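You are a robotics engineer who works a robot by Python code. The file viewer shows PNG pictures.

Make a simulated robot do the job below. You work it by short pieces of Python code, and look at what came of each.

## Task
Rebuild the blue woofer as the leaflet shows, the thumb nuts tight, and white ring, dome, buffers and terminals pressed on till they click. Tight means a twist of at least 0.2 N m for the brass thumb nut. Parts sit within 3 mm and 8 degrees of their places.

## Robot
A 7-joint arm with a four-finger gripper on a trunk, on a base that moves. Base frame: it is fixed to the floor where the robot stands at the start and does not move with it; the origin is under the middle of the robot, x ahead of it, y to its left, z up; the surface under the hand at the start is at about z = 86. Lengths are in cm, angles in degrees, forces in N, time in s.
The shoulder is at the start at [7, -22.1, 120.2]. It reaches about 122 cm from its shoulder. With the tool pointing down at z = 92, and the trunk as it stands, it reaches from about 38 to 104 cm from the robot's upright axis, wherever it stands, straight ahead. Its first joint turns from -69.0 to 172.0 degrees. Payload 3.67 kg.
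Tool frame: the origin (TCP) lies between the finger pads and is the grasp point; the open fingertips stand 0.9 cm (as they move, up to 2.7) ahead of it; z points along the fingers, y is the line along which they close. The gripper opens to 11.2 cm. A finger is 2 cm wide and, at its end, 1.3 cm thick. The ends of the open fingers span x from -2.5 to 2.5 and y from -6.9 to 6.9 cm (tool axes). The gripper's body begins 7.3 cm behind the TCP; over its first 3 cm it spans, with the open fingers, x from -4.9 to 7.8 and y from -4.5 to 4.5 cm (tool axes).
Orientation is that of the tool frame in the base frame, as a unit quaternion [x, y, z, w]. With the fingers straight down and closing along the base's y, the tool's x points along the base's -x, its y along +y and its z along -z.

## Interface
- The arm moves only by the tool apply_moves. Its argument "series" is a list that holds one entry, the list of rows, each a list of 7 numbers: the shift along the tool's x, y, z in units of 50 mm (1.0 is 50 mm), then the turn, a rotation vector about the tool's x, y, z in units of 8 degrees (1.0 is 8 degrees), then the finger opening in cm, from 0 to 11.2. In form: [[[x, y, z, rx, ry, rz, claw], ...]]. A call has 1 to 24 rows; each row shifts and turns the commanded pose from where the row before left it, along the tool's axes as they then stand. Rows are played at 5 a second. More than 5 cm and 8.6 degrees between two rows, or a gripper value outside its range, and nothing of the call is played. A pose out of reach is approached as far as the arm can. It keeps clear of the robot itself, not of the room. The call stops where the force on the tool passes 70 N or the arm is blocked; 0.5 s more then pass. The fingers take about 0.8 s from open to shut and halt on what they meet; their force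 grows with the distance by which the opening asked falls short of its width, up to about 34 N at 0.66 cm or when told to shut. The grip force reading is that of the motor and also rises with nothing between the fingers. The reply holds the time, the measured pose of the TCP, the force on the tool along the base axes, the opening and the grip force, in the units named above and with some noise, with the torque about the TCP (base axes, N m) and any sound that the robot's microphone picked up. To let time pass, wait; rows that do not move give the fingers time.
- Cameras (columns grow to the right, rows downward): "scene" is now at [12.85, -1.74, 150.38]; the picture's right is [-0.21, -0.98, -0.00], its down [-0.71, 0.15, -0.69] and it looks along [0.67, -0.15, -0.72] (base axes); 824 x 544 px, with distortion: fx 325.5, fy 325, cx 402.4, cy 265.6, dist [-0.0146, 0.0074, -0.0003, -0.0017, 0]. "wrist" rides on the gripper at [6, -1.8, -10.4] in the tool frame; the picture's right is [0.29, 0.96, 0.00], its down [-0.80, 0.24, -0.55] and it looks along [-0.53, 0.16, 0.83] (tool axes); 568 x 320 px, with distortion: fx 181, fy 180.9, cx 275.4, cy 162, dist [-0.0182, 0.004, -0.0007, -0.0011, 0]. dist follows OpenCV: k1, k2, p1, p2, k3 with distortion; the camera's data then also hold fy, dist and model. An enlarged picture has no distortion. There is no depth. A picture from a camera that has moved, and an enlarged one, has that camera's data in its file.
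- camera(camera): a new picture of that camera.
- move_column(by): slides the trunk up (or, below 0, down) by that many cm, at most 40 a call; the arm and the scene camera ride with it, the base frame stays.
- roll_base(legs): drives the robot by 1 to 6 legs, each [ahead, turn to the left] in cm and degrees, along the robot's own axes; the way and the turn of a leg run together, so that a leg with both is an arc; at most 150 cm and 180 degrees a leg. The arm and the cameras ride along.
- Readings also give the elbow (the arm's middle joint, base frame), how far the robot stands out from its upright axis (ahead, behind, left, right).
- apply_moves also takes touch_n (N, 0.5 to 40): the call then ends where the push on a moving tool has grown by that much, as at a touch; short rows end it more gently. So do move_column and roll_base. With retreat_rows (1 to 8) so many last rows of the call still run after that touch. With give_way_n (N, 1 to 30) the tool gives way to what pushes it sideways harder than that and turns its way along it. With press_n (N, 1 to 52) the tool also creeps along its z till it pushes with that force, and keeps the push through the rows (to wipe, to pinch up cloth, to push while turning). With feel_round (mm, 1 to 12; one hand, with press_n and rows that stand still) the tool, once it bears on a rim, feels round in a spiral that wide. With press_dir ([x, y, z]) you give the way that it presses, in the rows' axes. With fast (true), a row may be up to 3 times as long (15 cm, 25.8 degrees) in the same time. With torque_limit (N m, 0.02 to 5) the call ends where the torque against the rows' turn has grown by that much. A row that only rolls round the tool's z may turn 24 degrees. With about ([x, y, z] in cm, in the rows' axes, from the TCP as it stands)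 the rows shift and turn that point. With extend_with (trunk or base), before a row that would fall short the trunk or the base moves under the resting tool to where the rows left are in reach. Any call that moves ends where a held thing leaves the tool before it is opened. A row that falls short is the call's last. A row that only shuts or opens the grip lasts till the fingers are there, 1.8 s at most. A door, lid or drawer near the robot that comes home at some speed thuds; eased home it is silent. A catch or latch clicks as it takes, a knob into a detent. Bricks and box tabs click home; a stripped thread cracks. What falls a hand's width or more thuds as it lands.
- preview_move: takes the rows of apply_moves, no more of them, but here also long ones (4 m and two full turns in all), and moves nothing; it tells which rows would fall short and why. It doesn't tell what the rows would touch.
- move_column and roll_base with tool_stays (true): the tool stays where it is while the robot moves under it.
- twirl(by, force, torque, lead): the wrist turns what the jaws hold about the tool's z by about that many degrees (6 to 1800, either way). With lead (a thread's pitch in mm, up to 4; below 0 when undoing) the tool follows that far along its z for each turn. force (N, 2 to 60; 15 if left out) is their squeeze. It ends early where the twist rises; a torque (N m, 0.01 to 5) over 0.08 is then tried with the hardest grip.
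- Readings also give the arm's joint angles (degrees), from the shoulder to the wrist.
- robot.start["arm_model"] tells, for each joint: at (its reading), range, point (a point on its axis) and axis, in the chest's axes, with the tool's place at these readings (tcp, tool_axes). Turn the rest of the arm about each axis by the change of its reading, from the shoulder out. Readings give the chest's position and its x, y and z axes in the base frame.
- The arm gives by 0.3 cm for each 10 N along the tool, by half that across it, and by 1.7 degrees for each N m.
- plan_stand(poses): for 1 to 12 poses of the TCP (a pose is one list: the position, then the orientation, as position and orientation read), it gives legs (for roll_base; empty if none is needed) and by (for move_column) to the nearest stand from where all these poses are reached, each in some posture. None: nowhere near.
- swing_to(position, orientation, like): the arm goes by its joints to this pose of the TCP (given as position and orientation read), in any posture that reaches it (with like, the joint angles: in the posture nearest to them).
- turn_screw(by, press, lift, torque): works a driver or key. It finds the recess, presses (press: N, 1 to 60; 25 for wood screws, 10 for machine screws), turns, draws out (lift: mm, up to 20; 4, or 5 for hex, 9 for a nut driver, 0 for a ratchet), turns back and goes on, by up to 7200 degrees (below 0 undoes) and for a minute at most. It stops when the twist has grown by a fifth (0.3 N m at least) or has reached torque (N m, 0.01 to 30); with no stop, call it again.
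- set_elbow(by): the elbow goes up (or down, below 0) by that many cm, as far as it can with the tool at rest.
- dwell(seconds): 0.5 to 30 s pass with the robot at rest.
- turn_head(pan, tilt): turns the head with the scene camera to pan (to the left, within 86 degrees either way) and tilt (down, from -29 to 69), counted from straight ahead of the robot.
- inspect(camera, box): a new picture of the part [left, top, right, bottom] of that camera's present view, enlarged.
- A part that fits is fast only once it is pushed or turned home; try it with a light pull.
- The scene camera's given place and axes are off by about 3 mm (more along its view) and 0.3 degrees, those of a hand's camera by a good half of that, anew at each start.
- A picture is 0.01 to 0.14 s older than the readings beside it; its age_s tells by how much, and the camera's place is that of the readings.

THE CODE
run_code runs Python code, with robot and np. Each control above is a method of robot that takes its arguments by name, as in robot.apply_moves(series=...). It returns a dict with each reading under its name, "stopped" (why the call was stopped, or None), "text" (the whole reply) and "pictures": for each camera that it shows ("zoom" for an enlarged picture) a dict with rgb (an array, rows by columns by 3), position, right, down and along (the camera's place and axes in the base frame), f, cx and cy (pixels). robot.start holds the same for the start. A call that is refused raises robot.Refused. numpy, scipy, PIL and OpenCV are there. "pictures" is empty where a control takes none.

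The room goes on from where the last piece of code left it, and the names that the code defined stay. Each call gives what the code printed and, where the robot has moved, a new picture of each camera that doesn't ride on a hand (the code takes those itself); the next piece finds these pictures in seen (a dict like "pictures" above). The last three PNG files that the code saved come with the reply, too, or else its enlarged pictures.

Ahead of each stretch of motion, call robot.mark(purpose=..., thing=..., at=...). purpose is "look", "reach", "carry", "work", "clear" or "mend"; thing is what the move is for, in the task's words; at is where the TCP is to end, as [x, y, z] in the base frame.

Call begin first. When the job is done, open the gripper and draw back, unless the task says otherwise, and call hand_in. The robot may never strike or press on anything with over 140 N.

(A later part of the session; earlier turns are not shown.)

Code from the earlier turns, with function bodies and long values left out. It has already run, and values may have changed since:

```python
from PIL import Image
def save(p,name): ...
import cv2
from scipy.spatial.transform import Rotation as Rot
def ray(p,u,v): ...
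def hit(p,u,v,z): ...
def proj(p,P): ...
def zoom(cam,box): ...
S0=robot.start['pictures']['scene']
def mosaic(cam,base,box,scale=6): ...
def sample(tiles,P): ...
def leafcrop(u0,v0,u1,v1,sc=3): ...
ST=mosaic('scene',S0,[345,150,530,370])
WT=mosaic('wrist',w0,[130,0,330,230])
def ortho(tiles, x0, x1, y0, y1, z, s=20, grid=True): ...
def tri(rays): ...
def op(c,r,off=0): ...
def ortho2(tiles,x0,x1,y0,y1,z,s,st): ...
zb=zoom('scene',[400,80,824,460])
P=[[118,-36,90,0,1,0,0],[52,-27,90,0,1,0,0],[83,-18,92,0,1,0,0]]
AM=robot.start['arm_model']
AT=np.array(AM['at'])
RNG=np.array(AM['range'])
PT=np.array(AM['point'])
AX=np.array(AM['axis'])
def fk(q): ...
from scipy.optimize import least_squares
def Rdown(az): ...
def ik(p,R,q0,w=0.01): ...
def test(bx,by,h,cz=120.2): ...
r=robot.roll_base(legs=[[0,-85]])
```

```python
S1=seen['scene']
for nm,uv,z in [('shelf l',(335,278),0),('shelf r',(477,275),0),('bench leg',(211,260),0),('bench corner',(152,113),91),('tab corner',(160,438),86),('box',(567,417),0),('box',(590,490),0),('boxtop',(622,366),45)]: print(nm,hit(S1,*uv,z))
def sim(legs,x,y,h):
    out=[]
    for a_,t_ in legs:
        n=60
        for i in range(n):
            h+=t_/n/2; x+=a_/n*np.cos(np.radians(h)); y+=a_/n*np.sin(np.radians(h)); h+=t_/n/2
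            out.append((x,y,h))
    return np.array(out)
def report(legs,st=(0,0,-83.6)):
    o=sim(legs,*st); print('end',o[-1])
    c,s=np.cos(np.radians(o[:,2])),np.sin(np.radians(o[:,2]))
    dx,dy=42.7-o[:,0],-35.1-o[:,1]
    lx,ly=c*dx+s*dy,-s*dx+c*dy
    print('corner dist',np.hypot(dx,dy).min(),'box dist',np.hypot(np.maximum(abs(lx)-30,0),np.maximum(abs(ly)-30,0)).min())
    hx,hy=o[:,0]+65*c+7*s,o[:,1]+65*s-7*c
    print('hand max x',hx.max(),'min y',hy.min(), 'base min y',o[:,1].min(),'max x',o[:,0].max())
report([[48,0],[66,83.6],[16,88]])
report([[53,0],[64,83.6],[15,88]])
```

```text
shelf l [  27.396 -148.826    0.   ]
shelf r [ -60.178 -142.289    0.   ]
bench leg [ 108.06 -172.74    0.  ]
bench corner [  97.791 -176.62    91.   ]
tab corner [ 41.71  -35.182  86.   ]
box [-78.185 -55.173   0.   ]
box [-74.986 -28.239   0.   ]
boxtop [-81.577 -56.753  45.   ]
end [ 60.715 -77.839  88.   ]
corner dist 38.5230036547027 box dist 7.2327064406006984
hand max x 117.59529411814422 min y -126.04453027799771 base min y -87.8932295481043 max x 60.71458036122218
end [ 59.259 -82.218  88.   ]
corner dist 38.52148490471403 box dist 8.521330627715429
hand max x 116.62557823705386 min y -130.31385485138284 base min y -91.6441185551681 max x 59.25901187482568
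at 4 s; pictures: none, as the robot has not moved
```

```python
r=robot.roll_base(legs=[[53,0],[64,84.5],[15,88]]); print(r['text'])
```

```text
t: 14.4
position: [69.68, -25.74, 119.76]
orientation: [-0.687, 0.726, 0.0, 0.0]
wrist_force: [-0.6, 0.6, 0.7]
torque: [0.03, 0.02, 0.0]
grip_width: 11.19
grasp_force: 0.1
joint angles: [166.6, 2.3, 20.3, 118.3, -8.8, -50.1, 25.0]
elbow: [83.82, -62.92, 170.12]
trunk travel left (down, up): [-65.0, 19.0]
robot x, y, heading: [59.34, -83.4, 86.8]
stands out: [64.9, 28.0, 30.0, 30.8]
chest position: [59.62, -83.41, 120.18]
chest axes: [[0.0561, 0.9984, 0.0001], [-0.9984, 0.0561, 0.0005], [0.0005, -0.0001, 1.0]]
head pan, tilt: [-12.3, 46.5]
cut short: leg 2
at 14 s; pictures: scene
```

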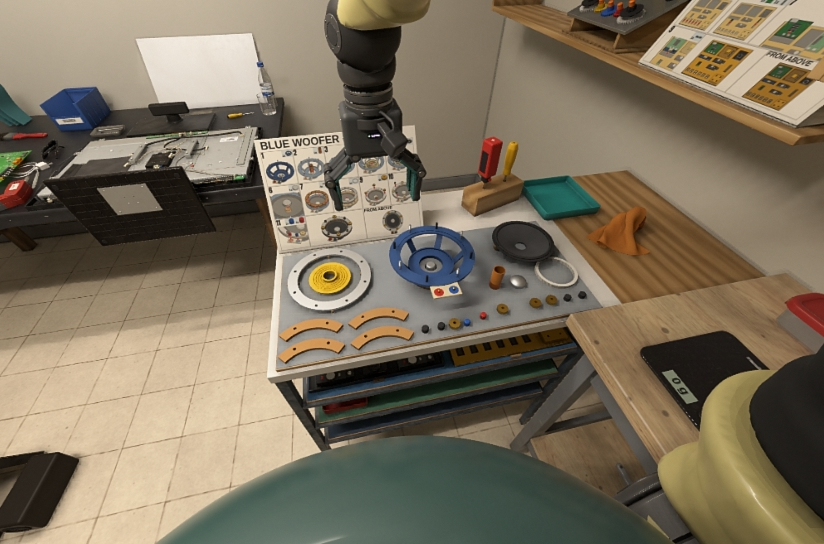

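```python
print(r['stopped'])
S2=seen['scene']; print({k:v for k,v in S2.items() if k!='rgb'})
ST2=mosaic('scene',S2,[265,205,610,375])
za=zoom('scene',[378,212,498,302]); save(za,'a.png')
zb=zoom('scene',[470,212,607,302]); save(zb,'b.png')
zc=zoom('scene',[410,275,600,345]); save(zc,'c.png')
w2=robot.camera(camera='wrist')['pictures']['wrist']
WT2=mosaic('wrist',w2,[60,0,400,260])
```

```text
None
{'position': array([ 61.96, -70.74, 150.39]), 'right': array([ 0.963, -0.268, -0.001]), 'down': array([-0.195, -0.698, -0.689]), 'along': array([ 0.184,  0.664, -0.725]), 'f': 325.5, 'cx': 402.4, 'cy': 265.6, 'fy': 325.0, 'dist': array([-0.015,  0.007, -0.   , -0.002,  0.   ]), 'model': 'radial', 'age_s': 0.029}
at 14 s; pictures: a.png, b.png, c.png
```

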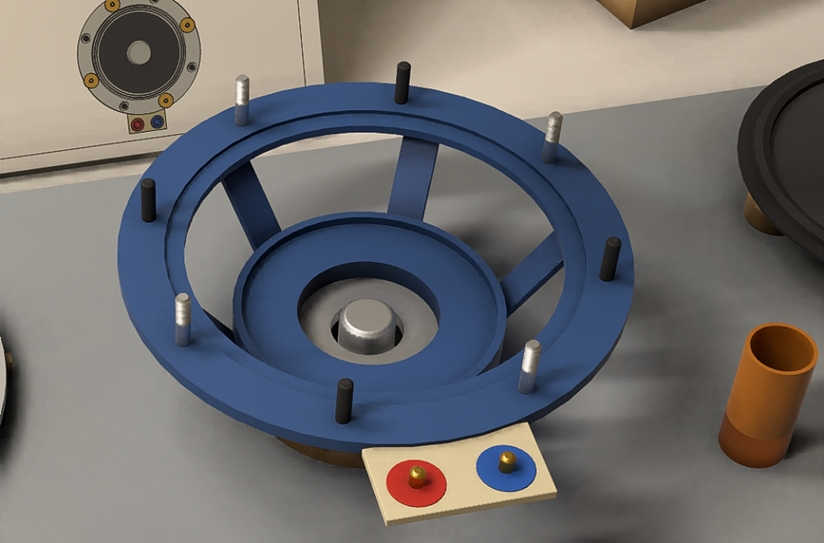

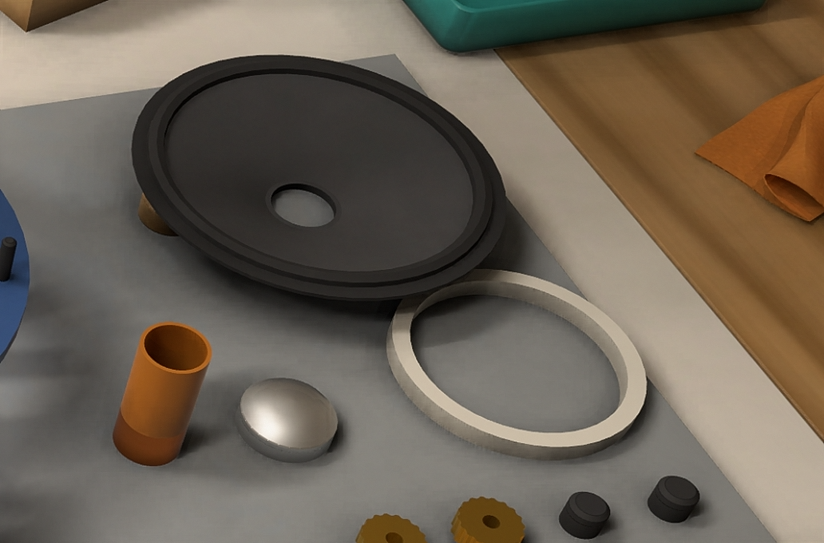

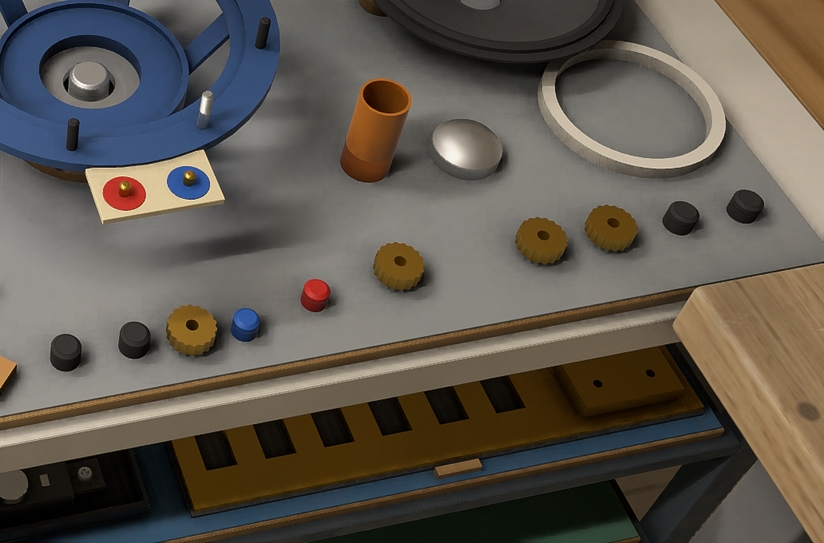

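```python
np.set_printoptions(precision=4,suppress=True,linewidth=160)
for i in range(4):
    r=robot.camera(camera='wrist'); p=r['pictures']['wrist']; print(p['position'],p['along'],p['right'],r.get('position'),r.get('orientation'))
print(r['text'], r.keys())
for i in range(3):
    p=robot.camera(camera='scene')['pictures']['scene']; print(p['position'],p['along'])
save(w2,'a.png')
def top(tiles,x0,x1,y0,y1,z,s=20,st=None):
    # x to the right, y up
    Y,X=np.meshgrid(y1-np.arange(int((y1-y0)*s))/s,x0+np.arange(int((x1-x0)*s))/s,indexing='ij')
    im=sample(tiles,np.stack([X,Y,np.full_like(X,z)],-1)).copy()
    if st:
        for x in np.arange(np.ceil(x0/st)*st,x1,st):
            c=int(round((x-x0)*s)); cv2.putText(im,'%g'%round(x,2),(c-10,14),0,0.45,(255,0,0),1)
            for y in np.arange(np.ceil(y0/st)*st,y1,st):
                cv2.drawMarker(im,(c,int(round((y1-y)*s))),(0,255,0),cv2.MARKER_CROSS,5,1)
        for y in np.arange(np.ceil(y0/st)*st,y1,st):
            cv2.putText(im,'%g'%round(y,2),(2,int(round((y1-y)*s))+4),0,0.45,(255,0,0),1)
    return im
Image.fromarray(top(ST2,43,125,-42,3,87.3,19,5)).save('b.png')
Image.fromarray(top(WT2,43,125,-42,3,87.3,19,5)).save('c.png')
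```

```text
[ 71.22 -31.94 130.25] [-0.1291  0.5399 -0.8318] [-0.9723 -0.2337 -0.0008] None None
[ 71.22 -31.94 130.25] [-0.1291  0.5399 -0.8318] [-0.9723 -0.2337 -0.0008] None None
[ 71.22 -31.94 130.25] [-0.1291  0.5399 -0.8318] [-0.9723 -0.2337 -0.0008] None None
[ 71.22 -31.94 130.25] [-0.1291  0.5399 -0.8318] [-0.9723 -0.2337 -0.0008] None None
taken dict_keys(['stopped', 'text', 'taken', 'pictures'])
[ 61.96 -70.74 150.39] [ 0.1842  0.6637 -0.7249]
[ 61.96 -70.74 150.39] [ 0.1842  0.6637 -0.7249]
[ 61.96 -70.74 150.39] [ 0.1842  0.6637 -0.7249]
at 14 s; pictures: a.png, b.png, c.png
```

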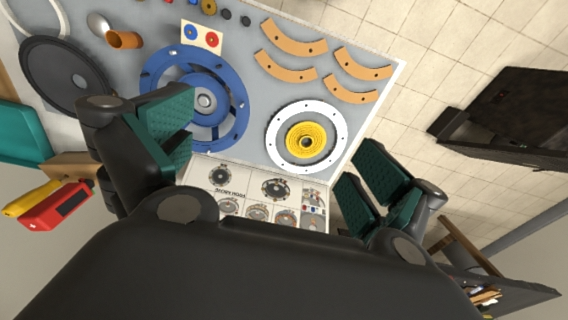

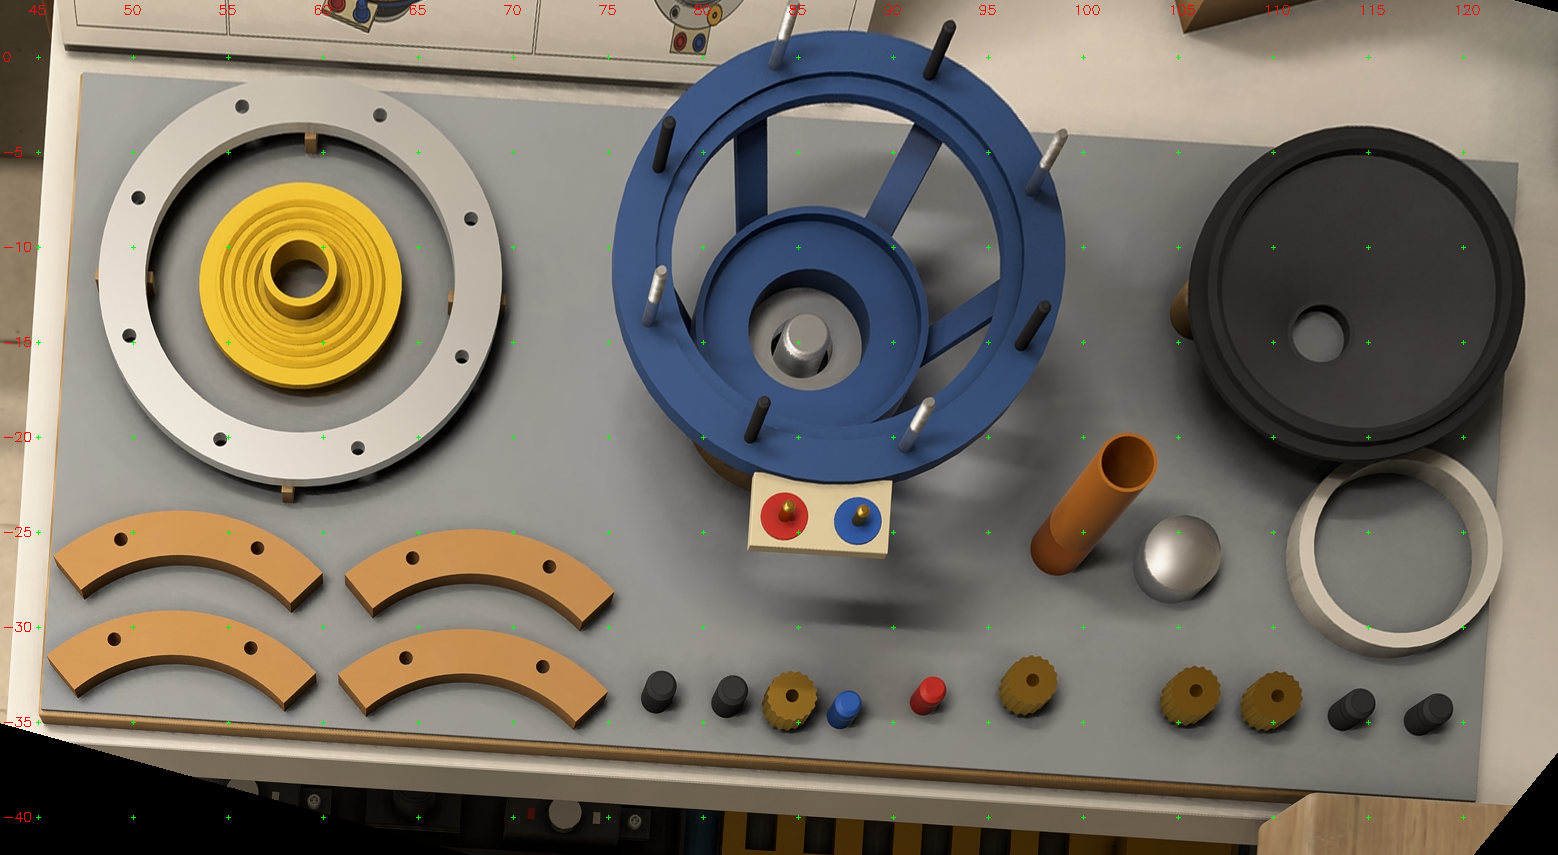

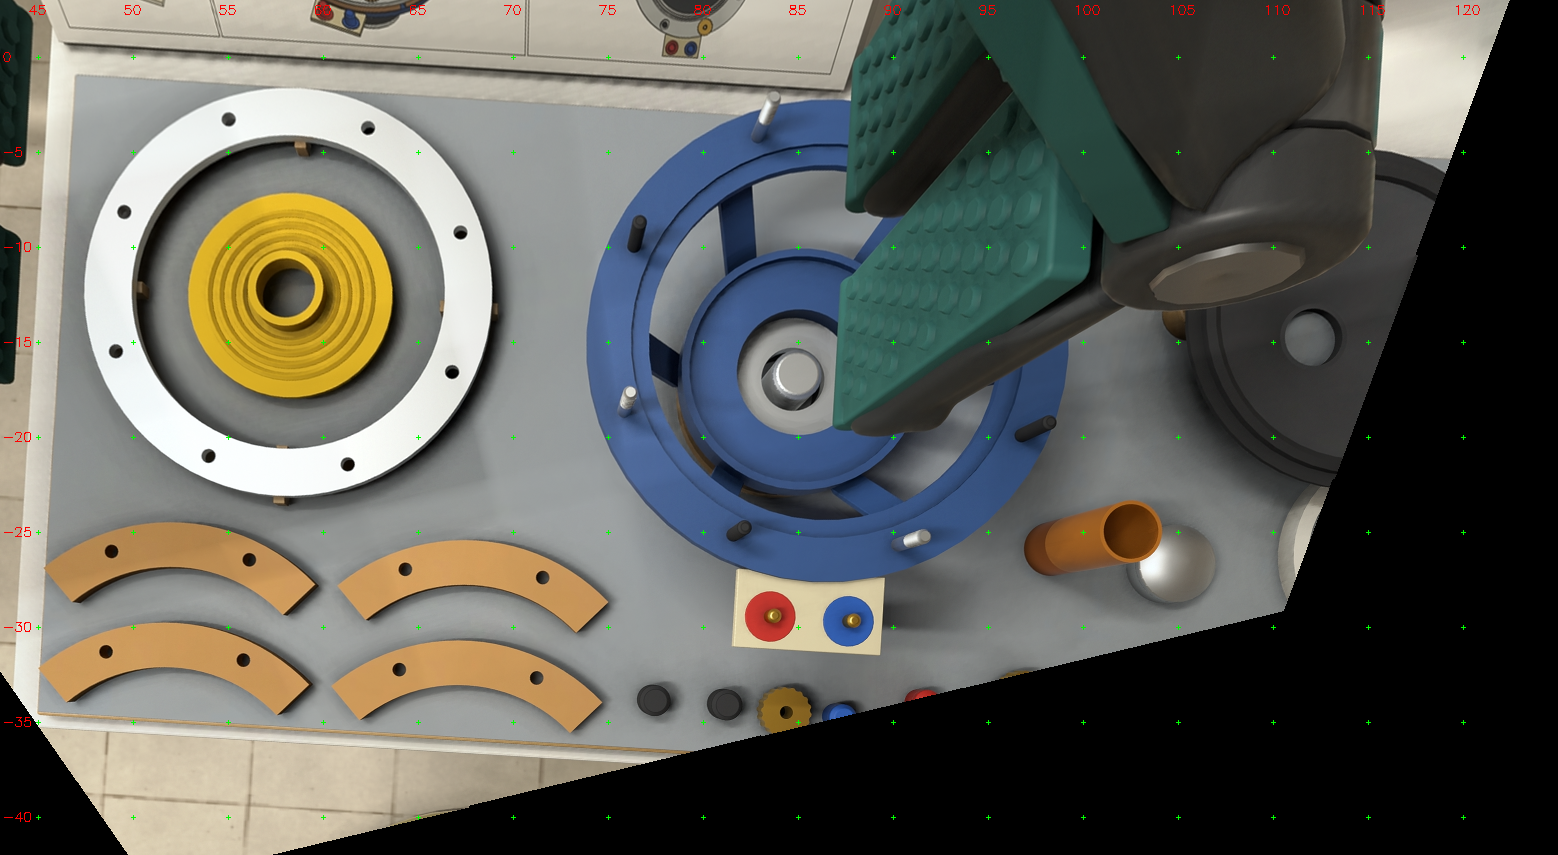

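```python
CAL={'scene':np.zeros(6),'wrist':np.zeros(6)}
def camR(p): 
    R=np.stack([p['right'],p['down'],p['along']],1); u,_,vt=np.linalg.svd(R); return u@vt
def corr(p,cam,cal=None):
    c=CAL[cam] if cal is None else cal
    R=camR(p); q=dict(p); q['position']=np.array(p['position'])+R@c[:3]
    R2=R@Rot.from_rotvec(np.radians(c[3:])).as_matrix(); q['right'],q['down'],q['along']=R2.T
    return q
class View:
    def __init__(s,cam,tiles): s.cam=cam; s.raw=tiles
    @property
    def t(s): return [corr(p,s.cam) for p in s.raw]
    @property
    def o(s): return corr(s.raw[0],s.cam)['position']
    def local(s,X):
        p=corr(s.raw[0],s.cam); d=camR(p).T@(np.array(X)-p['position']); return d/np.linalg.norm(d)
    def pose(s,cal=None):
        p=corr(s.raw[0],s.cam,cal); return p['position'],camR(p)
V={'s0':View('scene',ST),'w0':View('wrist',WT),'s2':View('scene',ST2),'w2':View('wrist',WT2)}
from scipy.ndimage import gaussian_filter1d
def samplef(tiles,P):
    out=np.zeros(P.shape[:-1]+(3,),np.float32); wt=np.zeros(P.shape[:-1],np.float32)
    for t in tiles:
        uv=proj(t,P).astype(np.float32); h,w=t['rgb'].shape[:2]
        m=np.clip(np.minimum(np.minimum(uv[...,0],w-1-uv[...,0]),np.minimum(uv[...,1],h-1-uv[...,1])),0,20)*(t['f']/1000)**4
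        if m.max()<=0: continue
        out+=cv2.remap(np.asarray(t['rgb']).astype(np.float32),uv[...,0],uv[...,1],cv2.INTER_CUBIC)*m[...,None]; wt+=m
    return out/np.maximum(wt,1e-9)[...,None],wt>0
def fitc(v,c,r,dr=0.15,angs=None,pol=0,fixr=False,it=2,tol=None,sig=2):
    tl=v.t; c=np.array(c,float); angs=np.radians(np.arange(0,360,5) if angs is None else np.array(angs))
    r0=r
    for k in range(it):
        rr=np.linspace(r-dr,r+dr,61); D=np.stack([np.cos(angs),np.sin(angs),0*angs],-1)
        P=c+D[:,None]*rr[None,:,None]
        im,ok=samplef(tl,P); im=np.sqrt(np.clip(im,0,None)+8)
        g=gaussian_filter1d(im,sig,axis=1,order=1)
        s=np.linalg.norm(g,axis=2) if pol==0 else pol*g.sum(2)
        s[:,:3]=0; s[:,-3:]=0; j=s.argmax(1); i=np.arange(len(j)); j=np.clip(j,1,59)
        den=s[i,j-1]-2*s[i,j]+s[i,j+1]; off=np.clip(np.where(den<0,0.5*(s[i,j-1]-s[i,j+1])/np.minimum(den,-1e-9),0),-1,1)
        pts=(c+D*(rr[j]+off*(rr[1]-rr[0]))[:,None])[ok.all(1),:2]
        if len(pts)<5: return None
        f=lambda x: np.linalg.norm(pts-x[:2],axis=1)-(r0 if fixr else x[2])
        sc=tol or 0.012
        x=least_squares(f,[c[0],c[1],r],loss='soft_l1',f_scale=sc).x
        so=least_squares(f,x,loss='cauchy',f_scale=sc); c[:2]=so.x[:2]; r=r0 if fixr else so.x[2]
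    return dict(c=c,r=r,pts=pts,inl=np.mean(abs(so.fun)<2.5*sc),rms=np.median(abs(so.fun)))
def patch(v,c,half,n=200,fits=(),st=None):
    s=n/(2*half); im=top(v.t,c[0]-half,c[0]+half+1e-6,c[1]-half-1e-6,c[1]+half,c[2],s,st)[:n,:n].copy()
    for f in fits:
        if f is None: continue
        for q in f['pts']: cv2.circle(im,(int(round((q[0]-c[0]+half)*s)),int(round((c[1]+half-q[1])*s))),0,(255,0,255),1)
        cv2.drawMarker(im,(int(round((f['c'][0]-c[0]+half)*s)),int(round((c[1]+half-f['c'][1])*s))),(0,255,255),cv2.MARKER_CROSS,7,1)
    return im
def grid(ims,nc,name):
    h,w=ims[0].shape[:2]; ims=list(ims)+[np.zeros_like(ims[0])]*((-len(ims))%nc)
    Image.fromarray(np.vstack([np.hstack(ims[i:i+nc]) for i in range(0,len(ims),nc)])).save(name)
def op2(c,r): return np.array([43+c/19,3-r/19,87.3])
pr2={'h1':((471,218),(461,232)),'h2':((462,356),(452,371)),'h3':((358,448),(348,464)),'h4':((220,439),(209,455)),'h5':((129,335),(116,351)),'h6':((138,197),(124,211)),'h7':((242,106),(229,119)),'h8':((380,115),(368,127)),
'g1':((257,547),(249,559)),'g2':((251,648),(243,659)),'g3':((413,557),(405,569)),'g4':((406,657),(399,669)),'g5':((121,539),(111,551)),'g6':((114,638),(106,651)),'g7':((549,566),(543,577)),'g8':((543,666),(537,677)),
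'pole':((808,332),(797,375)),'coil':((1129,461),(1132,531)),'red':((784,516),(770,616)),'blue':((858,521),(848,621)),'conehole':((1321,334),(1312,338)),'nut1':((792,695),(786,712)),'spider':((303,268),(290,287))}
PTS={}
for k,(pa,pb) in pr2.items():
    X,e=tri([(V['s2'].o,op2(*pa)-V['s2'].o),(V['w2'].o,op2(*pb)-V['w2'].o)]); PTS[k]=X; print(k,X,e)
ims=[]
for k in list(PTS)[:16:2]+['pole','red','blue']:
    for vn in ('s0','w0','s2','w2'): ims.append(patch(V[vn],PTS[k],1.5,130))
grid(ims,12,'a.png')
```

```text
h1 [ 67.5286 -10.2479  89.1629] [0.102 0.102]
h2 [ 67.0707 -17.1948  89.0375] [0.109 0.109]
h3 [ 61.7765 -21.866   88.9776] [0.078 0.078]
h4 [ 54.7264 -21.4057  88.9741] [0.057 0.057]
h5 [ 50.0996 -16.21    89.13  ] [0.053 0.053]
h6 [50.567  -9.2308 89.228 ] [0.07 0.07]
h7 [55.8787 -4.6707 89.312 ] [0.077 0.077]
h8 [62.8768 -5.0641 89.2717] [0.116 0.116]
g1 [ 56.5782 -26.5981  88.4859] [0.057 0.057]
g2 [ 56.2384 -31.7187  88.3447] [0.075 0.075]
g3 [ 64.5982 -27.1192  88.5011] [0.093 0.093]
g4 [ 64.2564 -32.2268  88.393 ] [0.075 0.075]
g5 [ 49.5555 -26.2047  88.5355] [0.069 0.069]
g6 [ 49.2125 -31.2925  88.4498] [0.027 0.027]
g7 [ 71.6498 -27.5006  88.3511] [0.082 0.082]
g8 [ 71.3456 -32.6358  88.2834] [0.086 0.086]
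pole [ 83.7933 -18.2099  91.4616] [0.169 0.169]
coil [ 98.5664 -25.8514  93.0421] [0.146 0.146]
red [ 81.417  -29.8832  95.0395] [0.105 0.105]
blue [ 84.8296 -30.0913  94.9863] [0.126 0.126]
conehole [112.3493 -14.6788  87.2426] [0.18 0.18]
nut1 [ 84.0653 -34.4033  88.6811] [0.115 0.115]
spider [ 59.0033 -13.1875  89.5585] [0.063 0.063]
at 14 s; pictures: a.png
```

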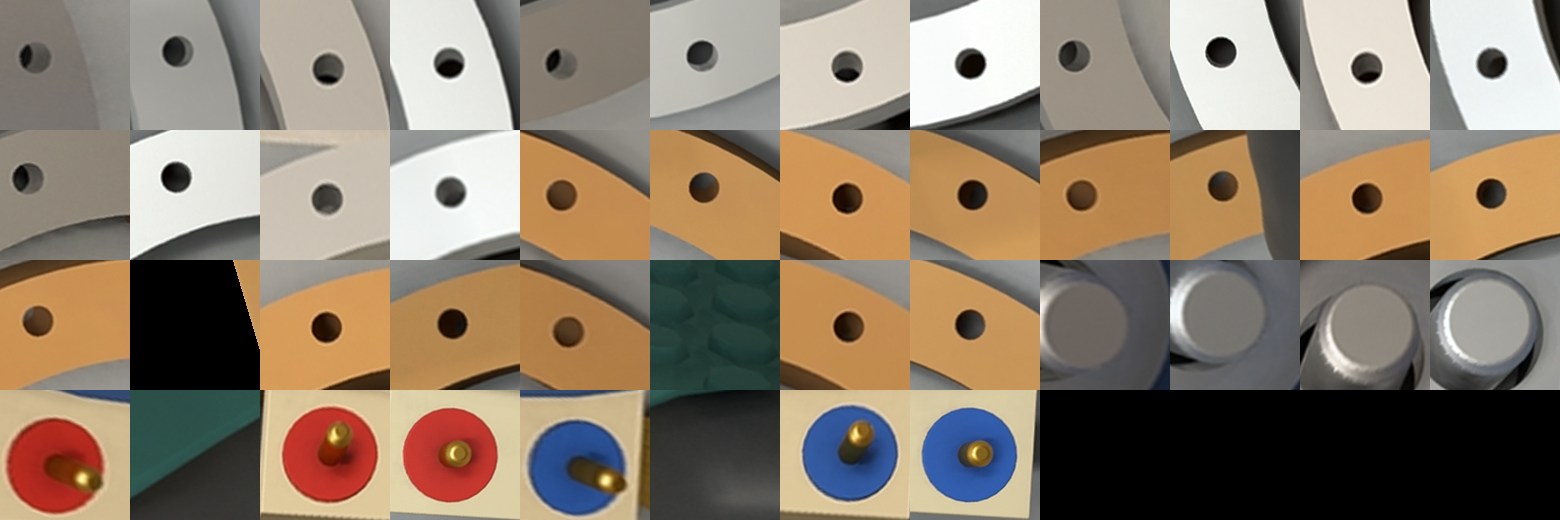

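```python
def findhole(v,X,r,search=0.9,pol=1):
    n=120; half=search+r+0.2; s=n/(2*half)
    im=patch(v,X,half,n).astype(np.float32)
    if (im.sum(2)==0).mean()>0.02: return None
    g=np.log(im.mean(2)+10); yy,xx=np.mgrid[-int((r+.15)*s):int((r+.15)*s)+1,-int((r+.15)*s):int((r+.15)*s)+1]; d=np.hypot(xx,yy)/s
    k=((d>r+0.02)&(d<r+0.14)).astype(np.float32); k/=k.sum(); k2=((d<r-0.02)&(d>r-0.16)).astype(np.float32); k=k-k2/k2.sum()
    sc=pol*cv2.filter2D(g,-1,k); m=int((r+0.2)*s); sc[:m]=-9; sc[-m:]=-9; sc[:,:m]=-9; sc[:,-m:]=-9
    i,j=np.unravel_index(sc.argmax(),sc.shape)
    return fitc(v,[X[0]-half+j/s,X[1]+half-i/s,X[2]],r,0.12,pol=pol)
OBS={}  # (name,view)->(local dir, angular radius proxy)
def addobs(k,vn,f):
    v=V[vn]; OBS[(k,vn)]=(v.local(f['c']),f['r']/abs(f['c'][2]-v.o[2]))
ims=[]
skip={('g5','w0'),('g6','w0'),('g7','w0'),('g8','w0'),('red','w0'),('blue','w0')}
for k in list(PTS)[:16]+['red','blue']:
    for vn in V:
        if (k,vn) in skip: continue
        rad=1.1 if k in('red','blue') else 0.35
        f=findhole(V[vn],PTS[k],rad)
        if f is None: continue
        print(k,vn,f['c'],round(f['r'],3),round(f['inl'],2),end=' | ')
        if f['inl']>0.55: addobs(k,vn,f)
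        ims.append(patch(V[vn],f['c'],rad*1.6,100,[f]))
    print()
grid(ims,14,'a.png')
```

```text
h1 s0 [ 66.8422 -10.0719  89.1629] 0.351 1.0 | h1 w0 [67.131  -9.9309 89.1629] 0.348 0.99 | h1 s2 [ 67.6004 -10.3241  89.1629] 0.347 0.99 | h1 w2 [ 67.3851 -10.1839  89.1629] 0.336 1.0 | 
h2 s0 [ 66.5032 -17.1514  89.0375] 0.353 1.0 | h2 w0 [ 66.7517 -16.9758  89.0375] 0.349 0.94 | h2 s2 [ 67.1429 -17.2618  89.0375] 0.347 1.0 | h2 w2 [ 66.9488 -17.1664  89.0375] 0.336 1.0 | 
h3 s0 [ 61.2339 -21.8399  88.9776] 0.35 1.0 | h3 w0 [ 61.4742 -21.6578  88.9776] 0.349 0.88 | h3 s2 [ 61.8174 -21.8899  88.9776] 0.349 1.0 | h3 w2 [ 61.6576 -21.8173  88.9776] 0.339 1.0 | 
h4 s0 [ 54.1593 -21.3695  88.9741] 0.353 0.97 | h4 w0 [ 54.4337 -21.2315  88.9741] 0.349 0.99 | h4 s2 [ 54.7594 -21.4357  88.9741] 0.348 1.0 | h4 w2 [ 54.6202 -21.3947  88.9741] 0.342 1.0 | 
h5 s0 [ 49.3855 -15.9974  89.13  ] 0.356 1.0 | h5 w0 [ 49.7641 -15.9148  89.13  ] 0.346 1.0 | h5 s2 [ 50.1327 -16.2648  89.13  ] 0.346 1.0 | h5 w2 [ 50.0138 -16.1663  89.13  ] 0.336 1.0 | 
h6 s0 [49.7787 -8.9346 89.228 ] 0.354 1.0 | h6 w0 [50.2027 -8.895  89.228 ] 0.341 1.0 | h6 s2 [50.6179 -9.3227 89.228 ] 0.344 1.0 | h6 w2 [50.49   -9.2014 89.228 ] 0.335 1.0 | 
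h7 s0 [55.0225 -4.2863 89.312 ] 0.351 0.99 | h7 w0 [55.4418 -4.25   89.312 ] 0.342 1.0 | h7 s2 [55.921 -4.76  89.312] 0.348 1.0 | h7 w2 [55.7684 -4.5955 89.312 ] 0.336 1.0 | 
h8 s0 [62.0888 -4.7532 89.2717] 0.353 1.0 | h8 w0 [62.4428 -4.6858 89.2717] 0.346 1.0 | h8 s2 [62.942  -5.1537 89.2717] 0.348 1.0 | h8 w2 [62.749  -4.998  89.2717] 0.334 0.9 | 
g1 s0 [ 56.0324 -26.5946  88.4859] 0.344 1.0 | g1 w0 [ 56.319  -26.4183  88.4859] 0.343 1.0 | g1 s2 [ 56.6274 -26.6686  88.4859] 0.34 1.0 | g1 w2 [ 56.5164 -26.5898  88.4859] 0.335 1.0 | 
g2 s0 [ 55.7984 -31.8397  88.3447] 0.345 1.0 | g2 w0 [ 56.0179 -31.6434  88.3447] 0.345 1.0 | g2 s2 [ 56.2704 -31.7394  88.3447] 0.34 1.0 | g2 w2 [ 56.1635 -31.7235  88.3447] 0.337 1.0 | 
g3 s0 [ 64.0522 -27.118   88.5011] 0.345 1.0 | g3 w0 [ 64.3151 -26.9056  88.5011] 0.341 1.0 | g3 s2 [ 64.6411 -27.1898  88.5011] 0.34 1.0 | g3 w2 [ 64.5063 -27.0783  88.5011] 0.336 1.0 | 
g4 s0 [ 63.8117 -32.3419  88.393 ] 0.343 1.0 | g4 w0 [ 64.0284 -32.1101  88.393 ] 0.342 1.0 | g4 s2 [ 64.3008 -32.2833  88.393 ] 0.342 1.0 | g4 w2 [ 64.1767 -32.2124  88.393 ] 0.341 1.0 | 
g5 s0 [ 48.9237 -26.1033  88.5355] 0.345 1.0 | g5 s2 [ 49.5849 -26.249   88.5355] 0.339 1.0 | g5 w2 [ 49.4912 -26.1705  88.5355] 0.332 1.0 | 
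g6 s0 [ 48.6349 -31.3226  88.4498] 0.344 1.0 | g6 s2 [ 49.2255 -31.3527  88.4498] 0.34 1.0 | g6 w2 [ 49.1622 -31.2999  88.4498] 0.333 1.0 | 
g7 s0 [ 71.2608 -27.6504  88.3511] 0.343 1.0 | g7 s2 [ 71.7286 -27.5346  88.3511] 0.342 1.0 | g7 w2 [ 71.5358 -27.4849  88.3511] 0.34 1.0 | 
g8 s0 [ 70.9951 -32.8671  88.2834] 0.342 1.0 | g8 s2 [ 71.3968 -32.6664  88.2834] 0.344 1.0 | g8 w2 [ 71.2254 -32.6409  88.2834] 0.343 1.0 | 
red s0 [ 81.1724 -30.125   95.0395] 1.097 0.96 | red s2 [ 81.5197 -29.8686  95.0395] 1.098 1.0 | red w2 [ 81.2967 -29.8766  95.0395] 1.087 1.0 | 
blue s0 [ 84.6262 -30.3744  94.9863] 1.1 0.89 | blue s2 [ 84.9352 -30.0455  94.9863] 1.099 1.0 | blue w2 [ 84.6913 -30.0805  94.9863] 1.091 1.0 |
at 14 s; pictures: a.png
```

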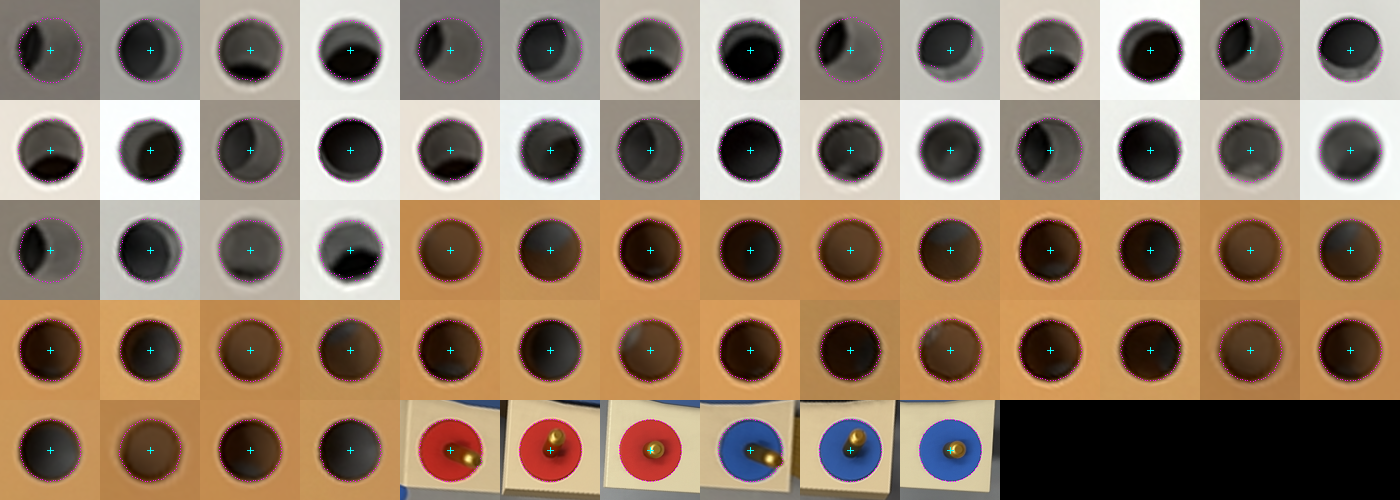

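```python
def zgroup(k):
    if k[0]=='h' and k[1:].isdigit(): return 'zh'
    if k[0]=='g' and k[1:].isdigit(): return 'zg'
    if k in('red','blue'): return 'zt'
    if k.startswith('stud'): return 'zs'
    if k.startswith('pin'): return 'zp'
    return None
VSIG={}
def BA(stand=1e-4,verbose=True,apply=True,zprior=None,vsig=(0.004,0.008)):
    names=sorted({k for k,_ in OBS if sum(1 for kk,_ in OBS if kk==k)>=2}); vs=sorted({v for k,v in OBS if k in names})
    x0=np.r_[CAL['scene'],CAL['wrist'],0,0,0,np.concatenate([PTS[k] for k in names]),np.zeros(6*len(vs))]
    npt=len(names); Rn={v:camR(V[v].raw[0]) for v in vs}; Pn={v:np.array(V[v].raw[0]['position']) for v in vs}
    def f(x,det=False):
        cal={'scene':x[:6],'wrist':x[6:12]}; P=dict(zip(names,x[15:15+3*npt].reshape(-1,3))); dv=dict(zip(vs,x[15+3*npt:].reshape(-1,6))); res=[]; dd={}
        pose={}
        for v in vs:
            c=cal[V[v].cam]+dv[v]; o=Pn[v]+Rn[v]@c[:3]; R=Rn[v]@Rot.from_rotvec(np.radians(c[3:])).as_matrix()
            if v in('s0','w0'):
                Q=Rot.from_euler('z',x[14],degrees=True).as_matrix(); o=Q@o+[x[12],x[13],0]; R=Q@R
            pose[v]=(o,R)
        for (k,v),(d,_) in OBS.items():
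            if k not in P: continue
            o,R=pose[v]; q=R.T@(P[k]-o); L=np.linalg.norm(q); e=(q/L-d)*L
            sg=np.hypot(0.005,L*(0.00012 if V[v].cam=='scene' else 0.0002))
            res.append(e/sg); dd[(k,v)]=np.linalg.norm(e)
        res+= [x[:3]/0.25,x[3:6]/0.25,x[6:9]/0.15,x[9:12]/0.15,x[12:15]/stand]
        for v in vs: res.append(dv[v]/np.repeat(VSIG.get(v,vsig),3))
        G={}
        for k in names:
            if zgroup(k): G.setdefault(zgroup(k),[]).append(P[k][2])
        for g,zs in G.items():
            res.append((np.array(zs)-np.mean(zs))/0.005)
            if zprior and g in zprior: res.append([(np.mean(zs)-zprior[g][0])/zprior[g][1]])
        if det: return dd,P
        return np.concatenate(res)
    s=least_squares(f,x0,loss='soft_l1',f_scale=2.0,x_scale='jac')
    dd,P=f(s.x,True); sd=np.sqrt(np.diag(np.linalg.inv(s.jac.T@s.jac)))
    if verbose:
        print('cost',s.cost,len(s.fun)-len(s.x),'scene',s.x[:6],'wrist',s.x[6:12],'stand',s.x[12:15]); print('sd',sd[:15].round(3))
        for v in vs: print(v,'%.4f/%.3f'%(np.sqrt(np.mean([e**2 for (k,vv),e in dd.items() if vv==v])),max([e for (k,vv),e in dd.items() if vv==v])),end='; ')
        print()
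    if apply:
        CAL['scene']=s.x[:6].copy(); CAL['wrist']=s.x[6:12].copy(); PTS.update(P)
    return P,dict(zip(names,sd[15:15+3*npt].reshape(-1,3)))
P1,sd=BA(stand=0.3,apply=False); print(P1['red'],sd['red'],P1['g1'],sd['g1'])
P1,sd=BA(stand=1e-3)
for k in P1: print(k,P1[k],sd[k])
```

```text
cost 24.502089754582663 162 scene [ 0.1149  0.0626 -0.0435 -0.0671 -0.2619 -0.0209] wrist [0.0144 0.0565 0.036  0.1378 0.0292 0.149 ] stand [ 0.0437 -0.051   0.0037]
sd [0.145 0.152 0.221 0.028 0.092 0.097 0.113 0.12  0.128 0.039 0.076 0.11  0.194 0.209 0.017]
s0 0.0065/0.015; s2 0.0064/0.013; w0 0.0047/0.008; w2 0.0046/0.011; 
[ 81.278  -29.9134  94.8833] [0.1268 0.1181 0.2449] [ 56.2999 -26.5516  88.0565] [0.1335 0.1241 0.2739]
cost 24.56842519217582 162 scene [ 0.1126  0.0651 -0.0663 -0.0661 -0.264  -0.0224] wrist [0.0088 0.0729 0.053  0.1359 0.0297 0.1469] stand [ 0. -0.  0.]
sd [0.13  0.153 0.207 0.028 0.084 0.089 0.054 0.103 0.113 0.039 0.069 0.101 0.001 0.001 0.001]
s0 0.0065/0.016; s2 0.0065/0.013; w0 0.0048/0.008; w2 0.0046/0.011; 
blue [ 84.6811 -30.0997  94.8424] [0.0566 0.0726 0.1967]
g1 [ 56.2848 -26.5212  88.0082] [0.0705 0.0679 0.214 ]
g2 [ 55.9588 -31.7189  88.0082] [0.077  0.0839 0.214 ]
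g3 [ 64.3633 -27.0268  88.0084] [0.0487 0.0621 0.2141]
g4 [ 64.0348 -32.2221  88.0083] [0.0573 0.0795 0.2141]
g5 [ 49.161  -26.072   88.0084] [0.0928 0.0758 0.214 ]
g6 [ 48.8393 -31.2749  88.0073] [0.0981 0.0903 0.214 ]
g7 [ 71.4753 -27.4717  88.009 ] [0.0375 0.0607 0.2141]
g8 [ 71.151  -32.6676  88.009 ] [0.0478 0.0786 0.2141]
h1 [67.3001 -9.8849 88.5132] [0.0253 0.017  0.2131]
h2 [ 66.8541 -17.0027  88.5135] [0.0298 0.029  0.2131]
h3 [ 61.5009 -21.7141  88.5136] [0.0501 0.0481 0.213 ]
h4 [ 54.3873 -21.2704  88.5132] [0.0723 0.0563 0.213 ]
h5 [ 49.6684 -15.9209  88.5126] [0.0859 0.0545 0.213 ]
h6 [50.1185 -8.8045 88.5108] [0.0837 0.0501 0.2131]
h7 [55.4661 -4.0864 88.5108] [0.0665 0.0447 0.2131]
h8 [62.5842 -4.5415 88.512 ] [0.0427 0.0324 0.2131]
red [ 81.2885 -29.8864  94.8426] [0.0489 0.07   0.1967]
at 14 s; pictures: none, as the robot has not moved
```

```python
zg=zoom('scene',[305,120,445,215]); save(zg,'a.png')
zc=zoom('scene',[485,212,585,292]); 
im=np.asarray(zc['rgb']).astype(float)/255; Image.fromarray((im**0.55*255).astype(np.uint8)).resize((1400,922),Image.BICUBIC).save('b.png')
zw=zoom('wrist',[60,60,470,290]); save(zw,'c.png')
```

```text
at 14 s; pictures: a.png, b.png, c.png
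```

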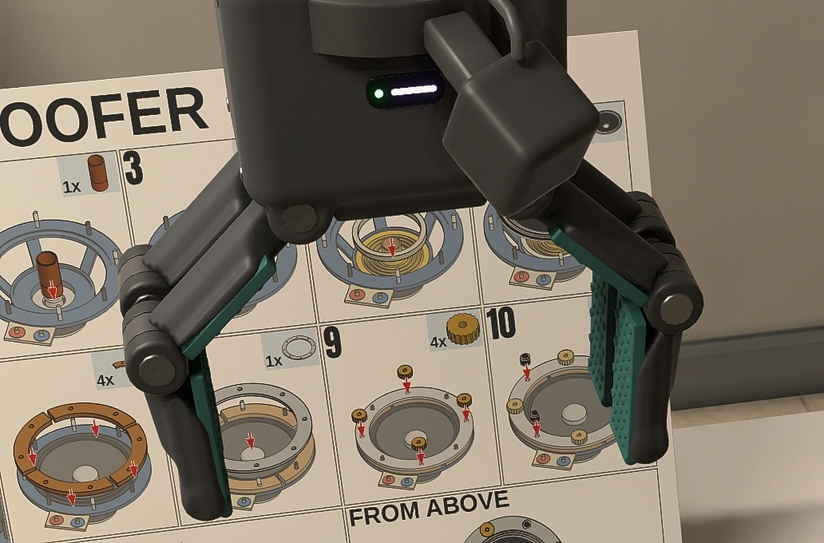

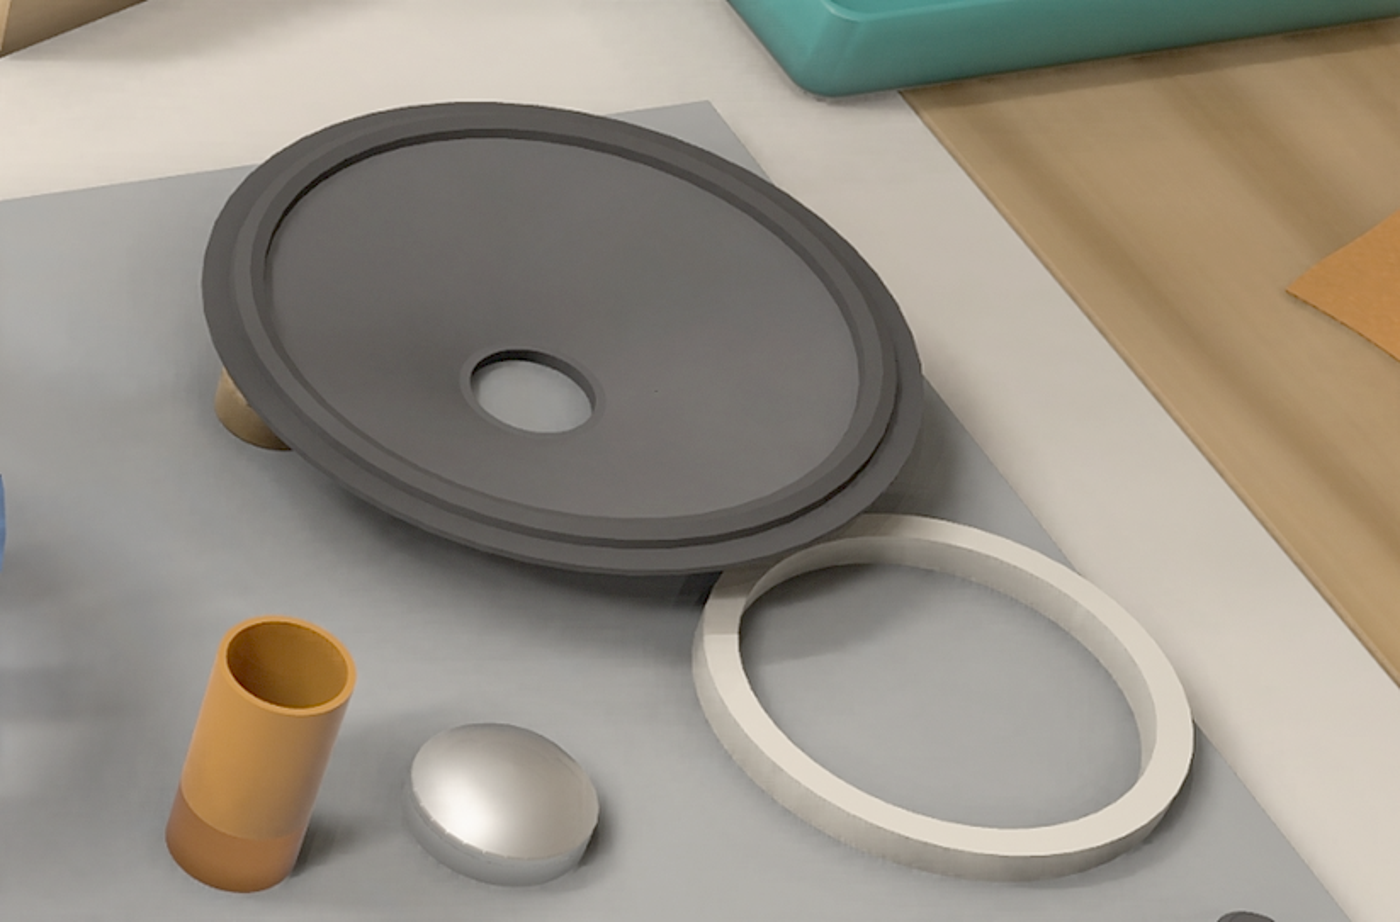

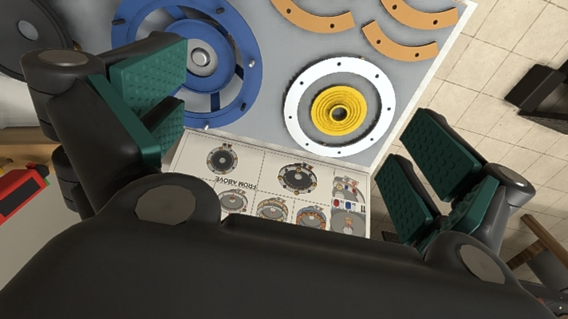

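```python
def circ3(vns,c,r,dr=0.15,angs=None,pol=0,name=None,show=None,it=3,tol=None,pr=True):
    c=np.array(c,float)
    for k in range(it):
        fs={vn:fitc(V[vn],c,r,dr,angs=(angs.get(vn) if isinstance(angs,dict) else angs),pol=pol,tol=tol) for vn in vns}
        fs={k_:f for k_,f in fs.items() if f is not None}
        if len(fs)>1:
            z0=c[2]
            def res(x):
                o=[]
                for vn,f in fs.items():
                    O=V[vn].o; q=O[:2]+(f['pts']-O[:2])*(x[2]-O[2])/(z0-O[2]); o.append(np.linalg.norm(q-x[:2],axis=1)-x[3])
                return np.concatenate(o)
            x=least_squares(res,np.r_[c,r],loss='soft_l1',f_scale=0.015).x
            so=least_squares(res,x,loss='cauchy',f_scale=0.015); c=so.x[:3].copy(); r=so.x[3]; inl=np.mean(abs(so.fun)<0.03)
        else:
            f=list(fs.values())[0]; c=f['c']; r=f['r']; inl=f['inl']
    if pr: print(name,c,'r %.3f inl %.2f'%(r,inl),{k_:round(f['inl'],2) for k_,f in fs.items()})
    if show is not None:
        for vn,f in fs.items(): show.append(patch(V[vn],f['c'],r*1.15+0.2,380,[f]))
    return c,r
ims=[]
bc=[83.7,-18.2]
C={}
C['flange']=circ3(['s0','s2','w2','w0'],bc+[95.3],10.4,0.3,name='flange',show=ims)
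C['cup']=circ3(['s0','s2','w2','w0'],bc+[92.1],5.6,0.2,name='cup',show=ims)
C['coil']=circ3(['s2','w2'],[98.4,-25.8,92.8],1.35,0.2,name='coil',show=ims)
C['spider']=circ3(['s2','w2','s0','w0'],[58.5,-12.9,88.9],1.9,0.2,name='spider collar',show=ims)
grid(ims,4,'a.png')
```

```text
flange [ 83.7626 -17.986   94.9494] r 10.403 inl 0.41 {'s0': np.float64(0.74), 's2': np.float64(0.43), 'w2': np.float64(0.57), 'w0': np.float64(0.36)}
cup [ 83.6846 -18.0775  91.7549] r 5.670 inl 0.35 {'s0': np.float64(0.33), 's2': np.float64(0.68), 'w2': np.float64(0.75), 'w0': np.float64(0.39)}
coil [ 98.2413 -25.9997  93.1508] r 1.237 inl 0.60 {'s2': np.float64(1.0), 'w2': np.float64(0.83)}
spider collar [ 58.4871 -12.9042  88.9583] r 1.909 inl 0.65 {'s2': np.float64(0.51), 'w2': np.float64(0.93), 's0': np.float64(0.93), 'w0': np.float64(1.0)}
at 14 s; pictures: a.png
```

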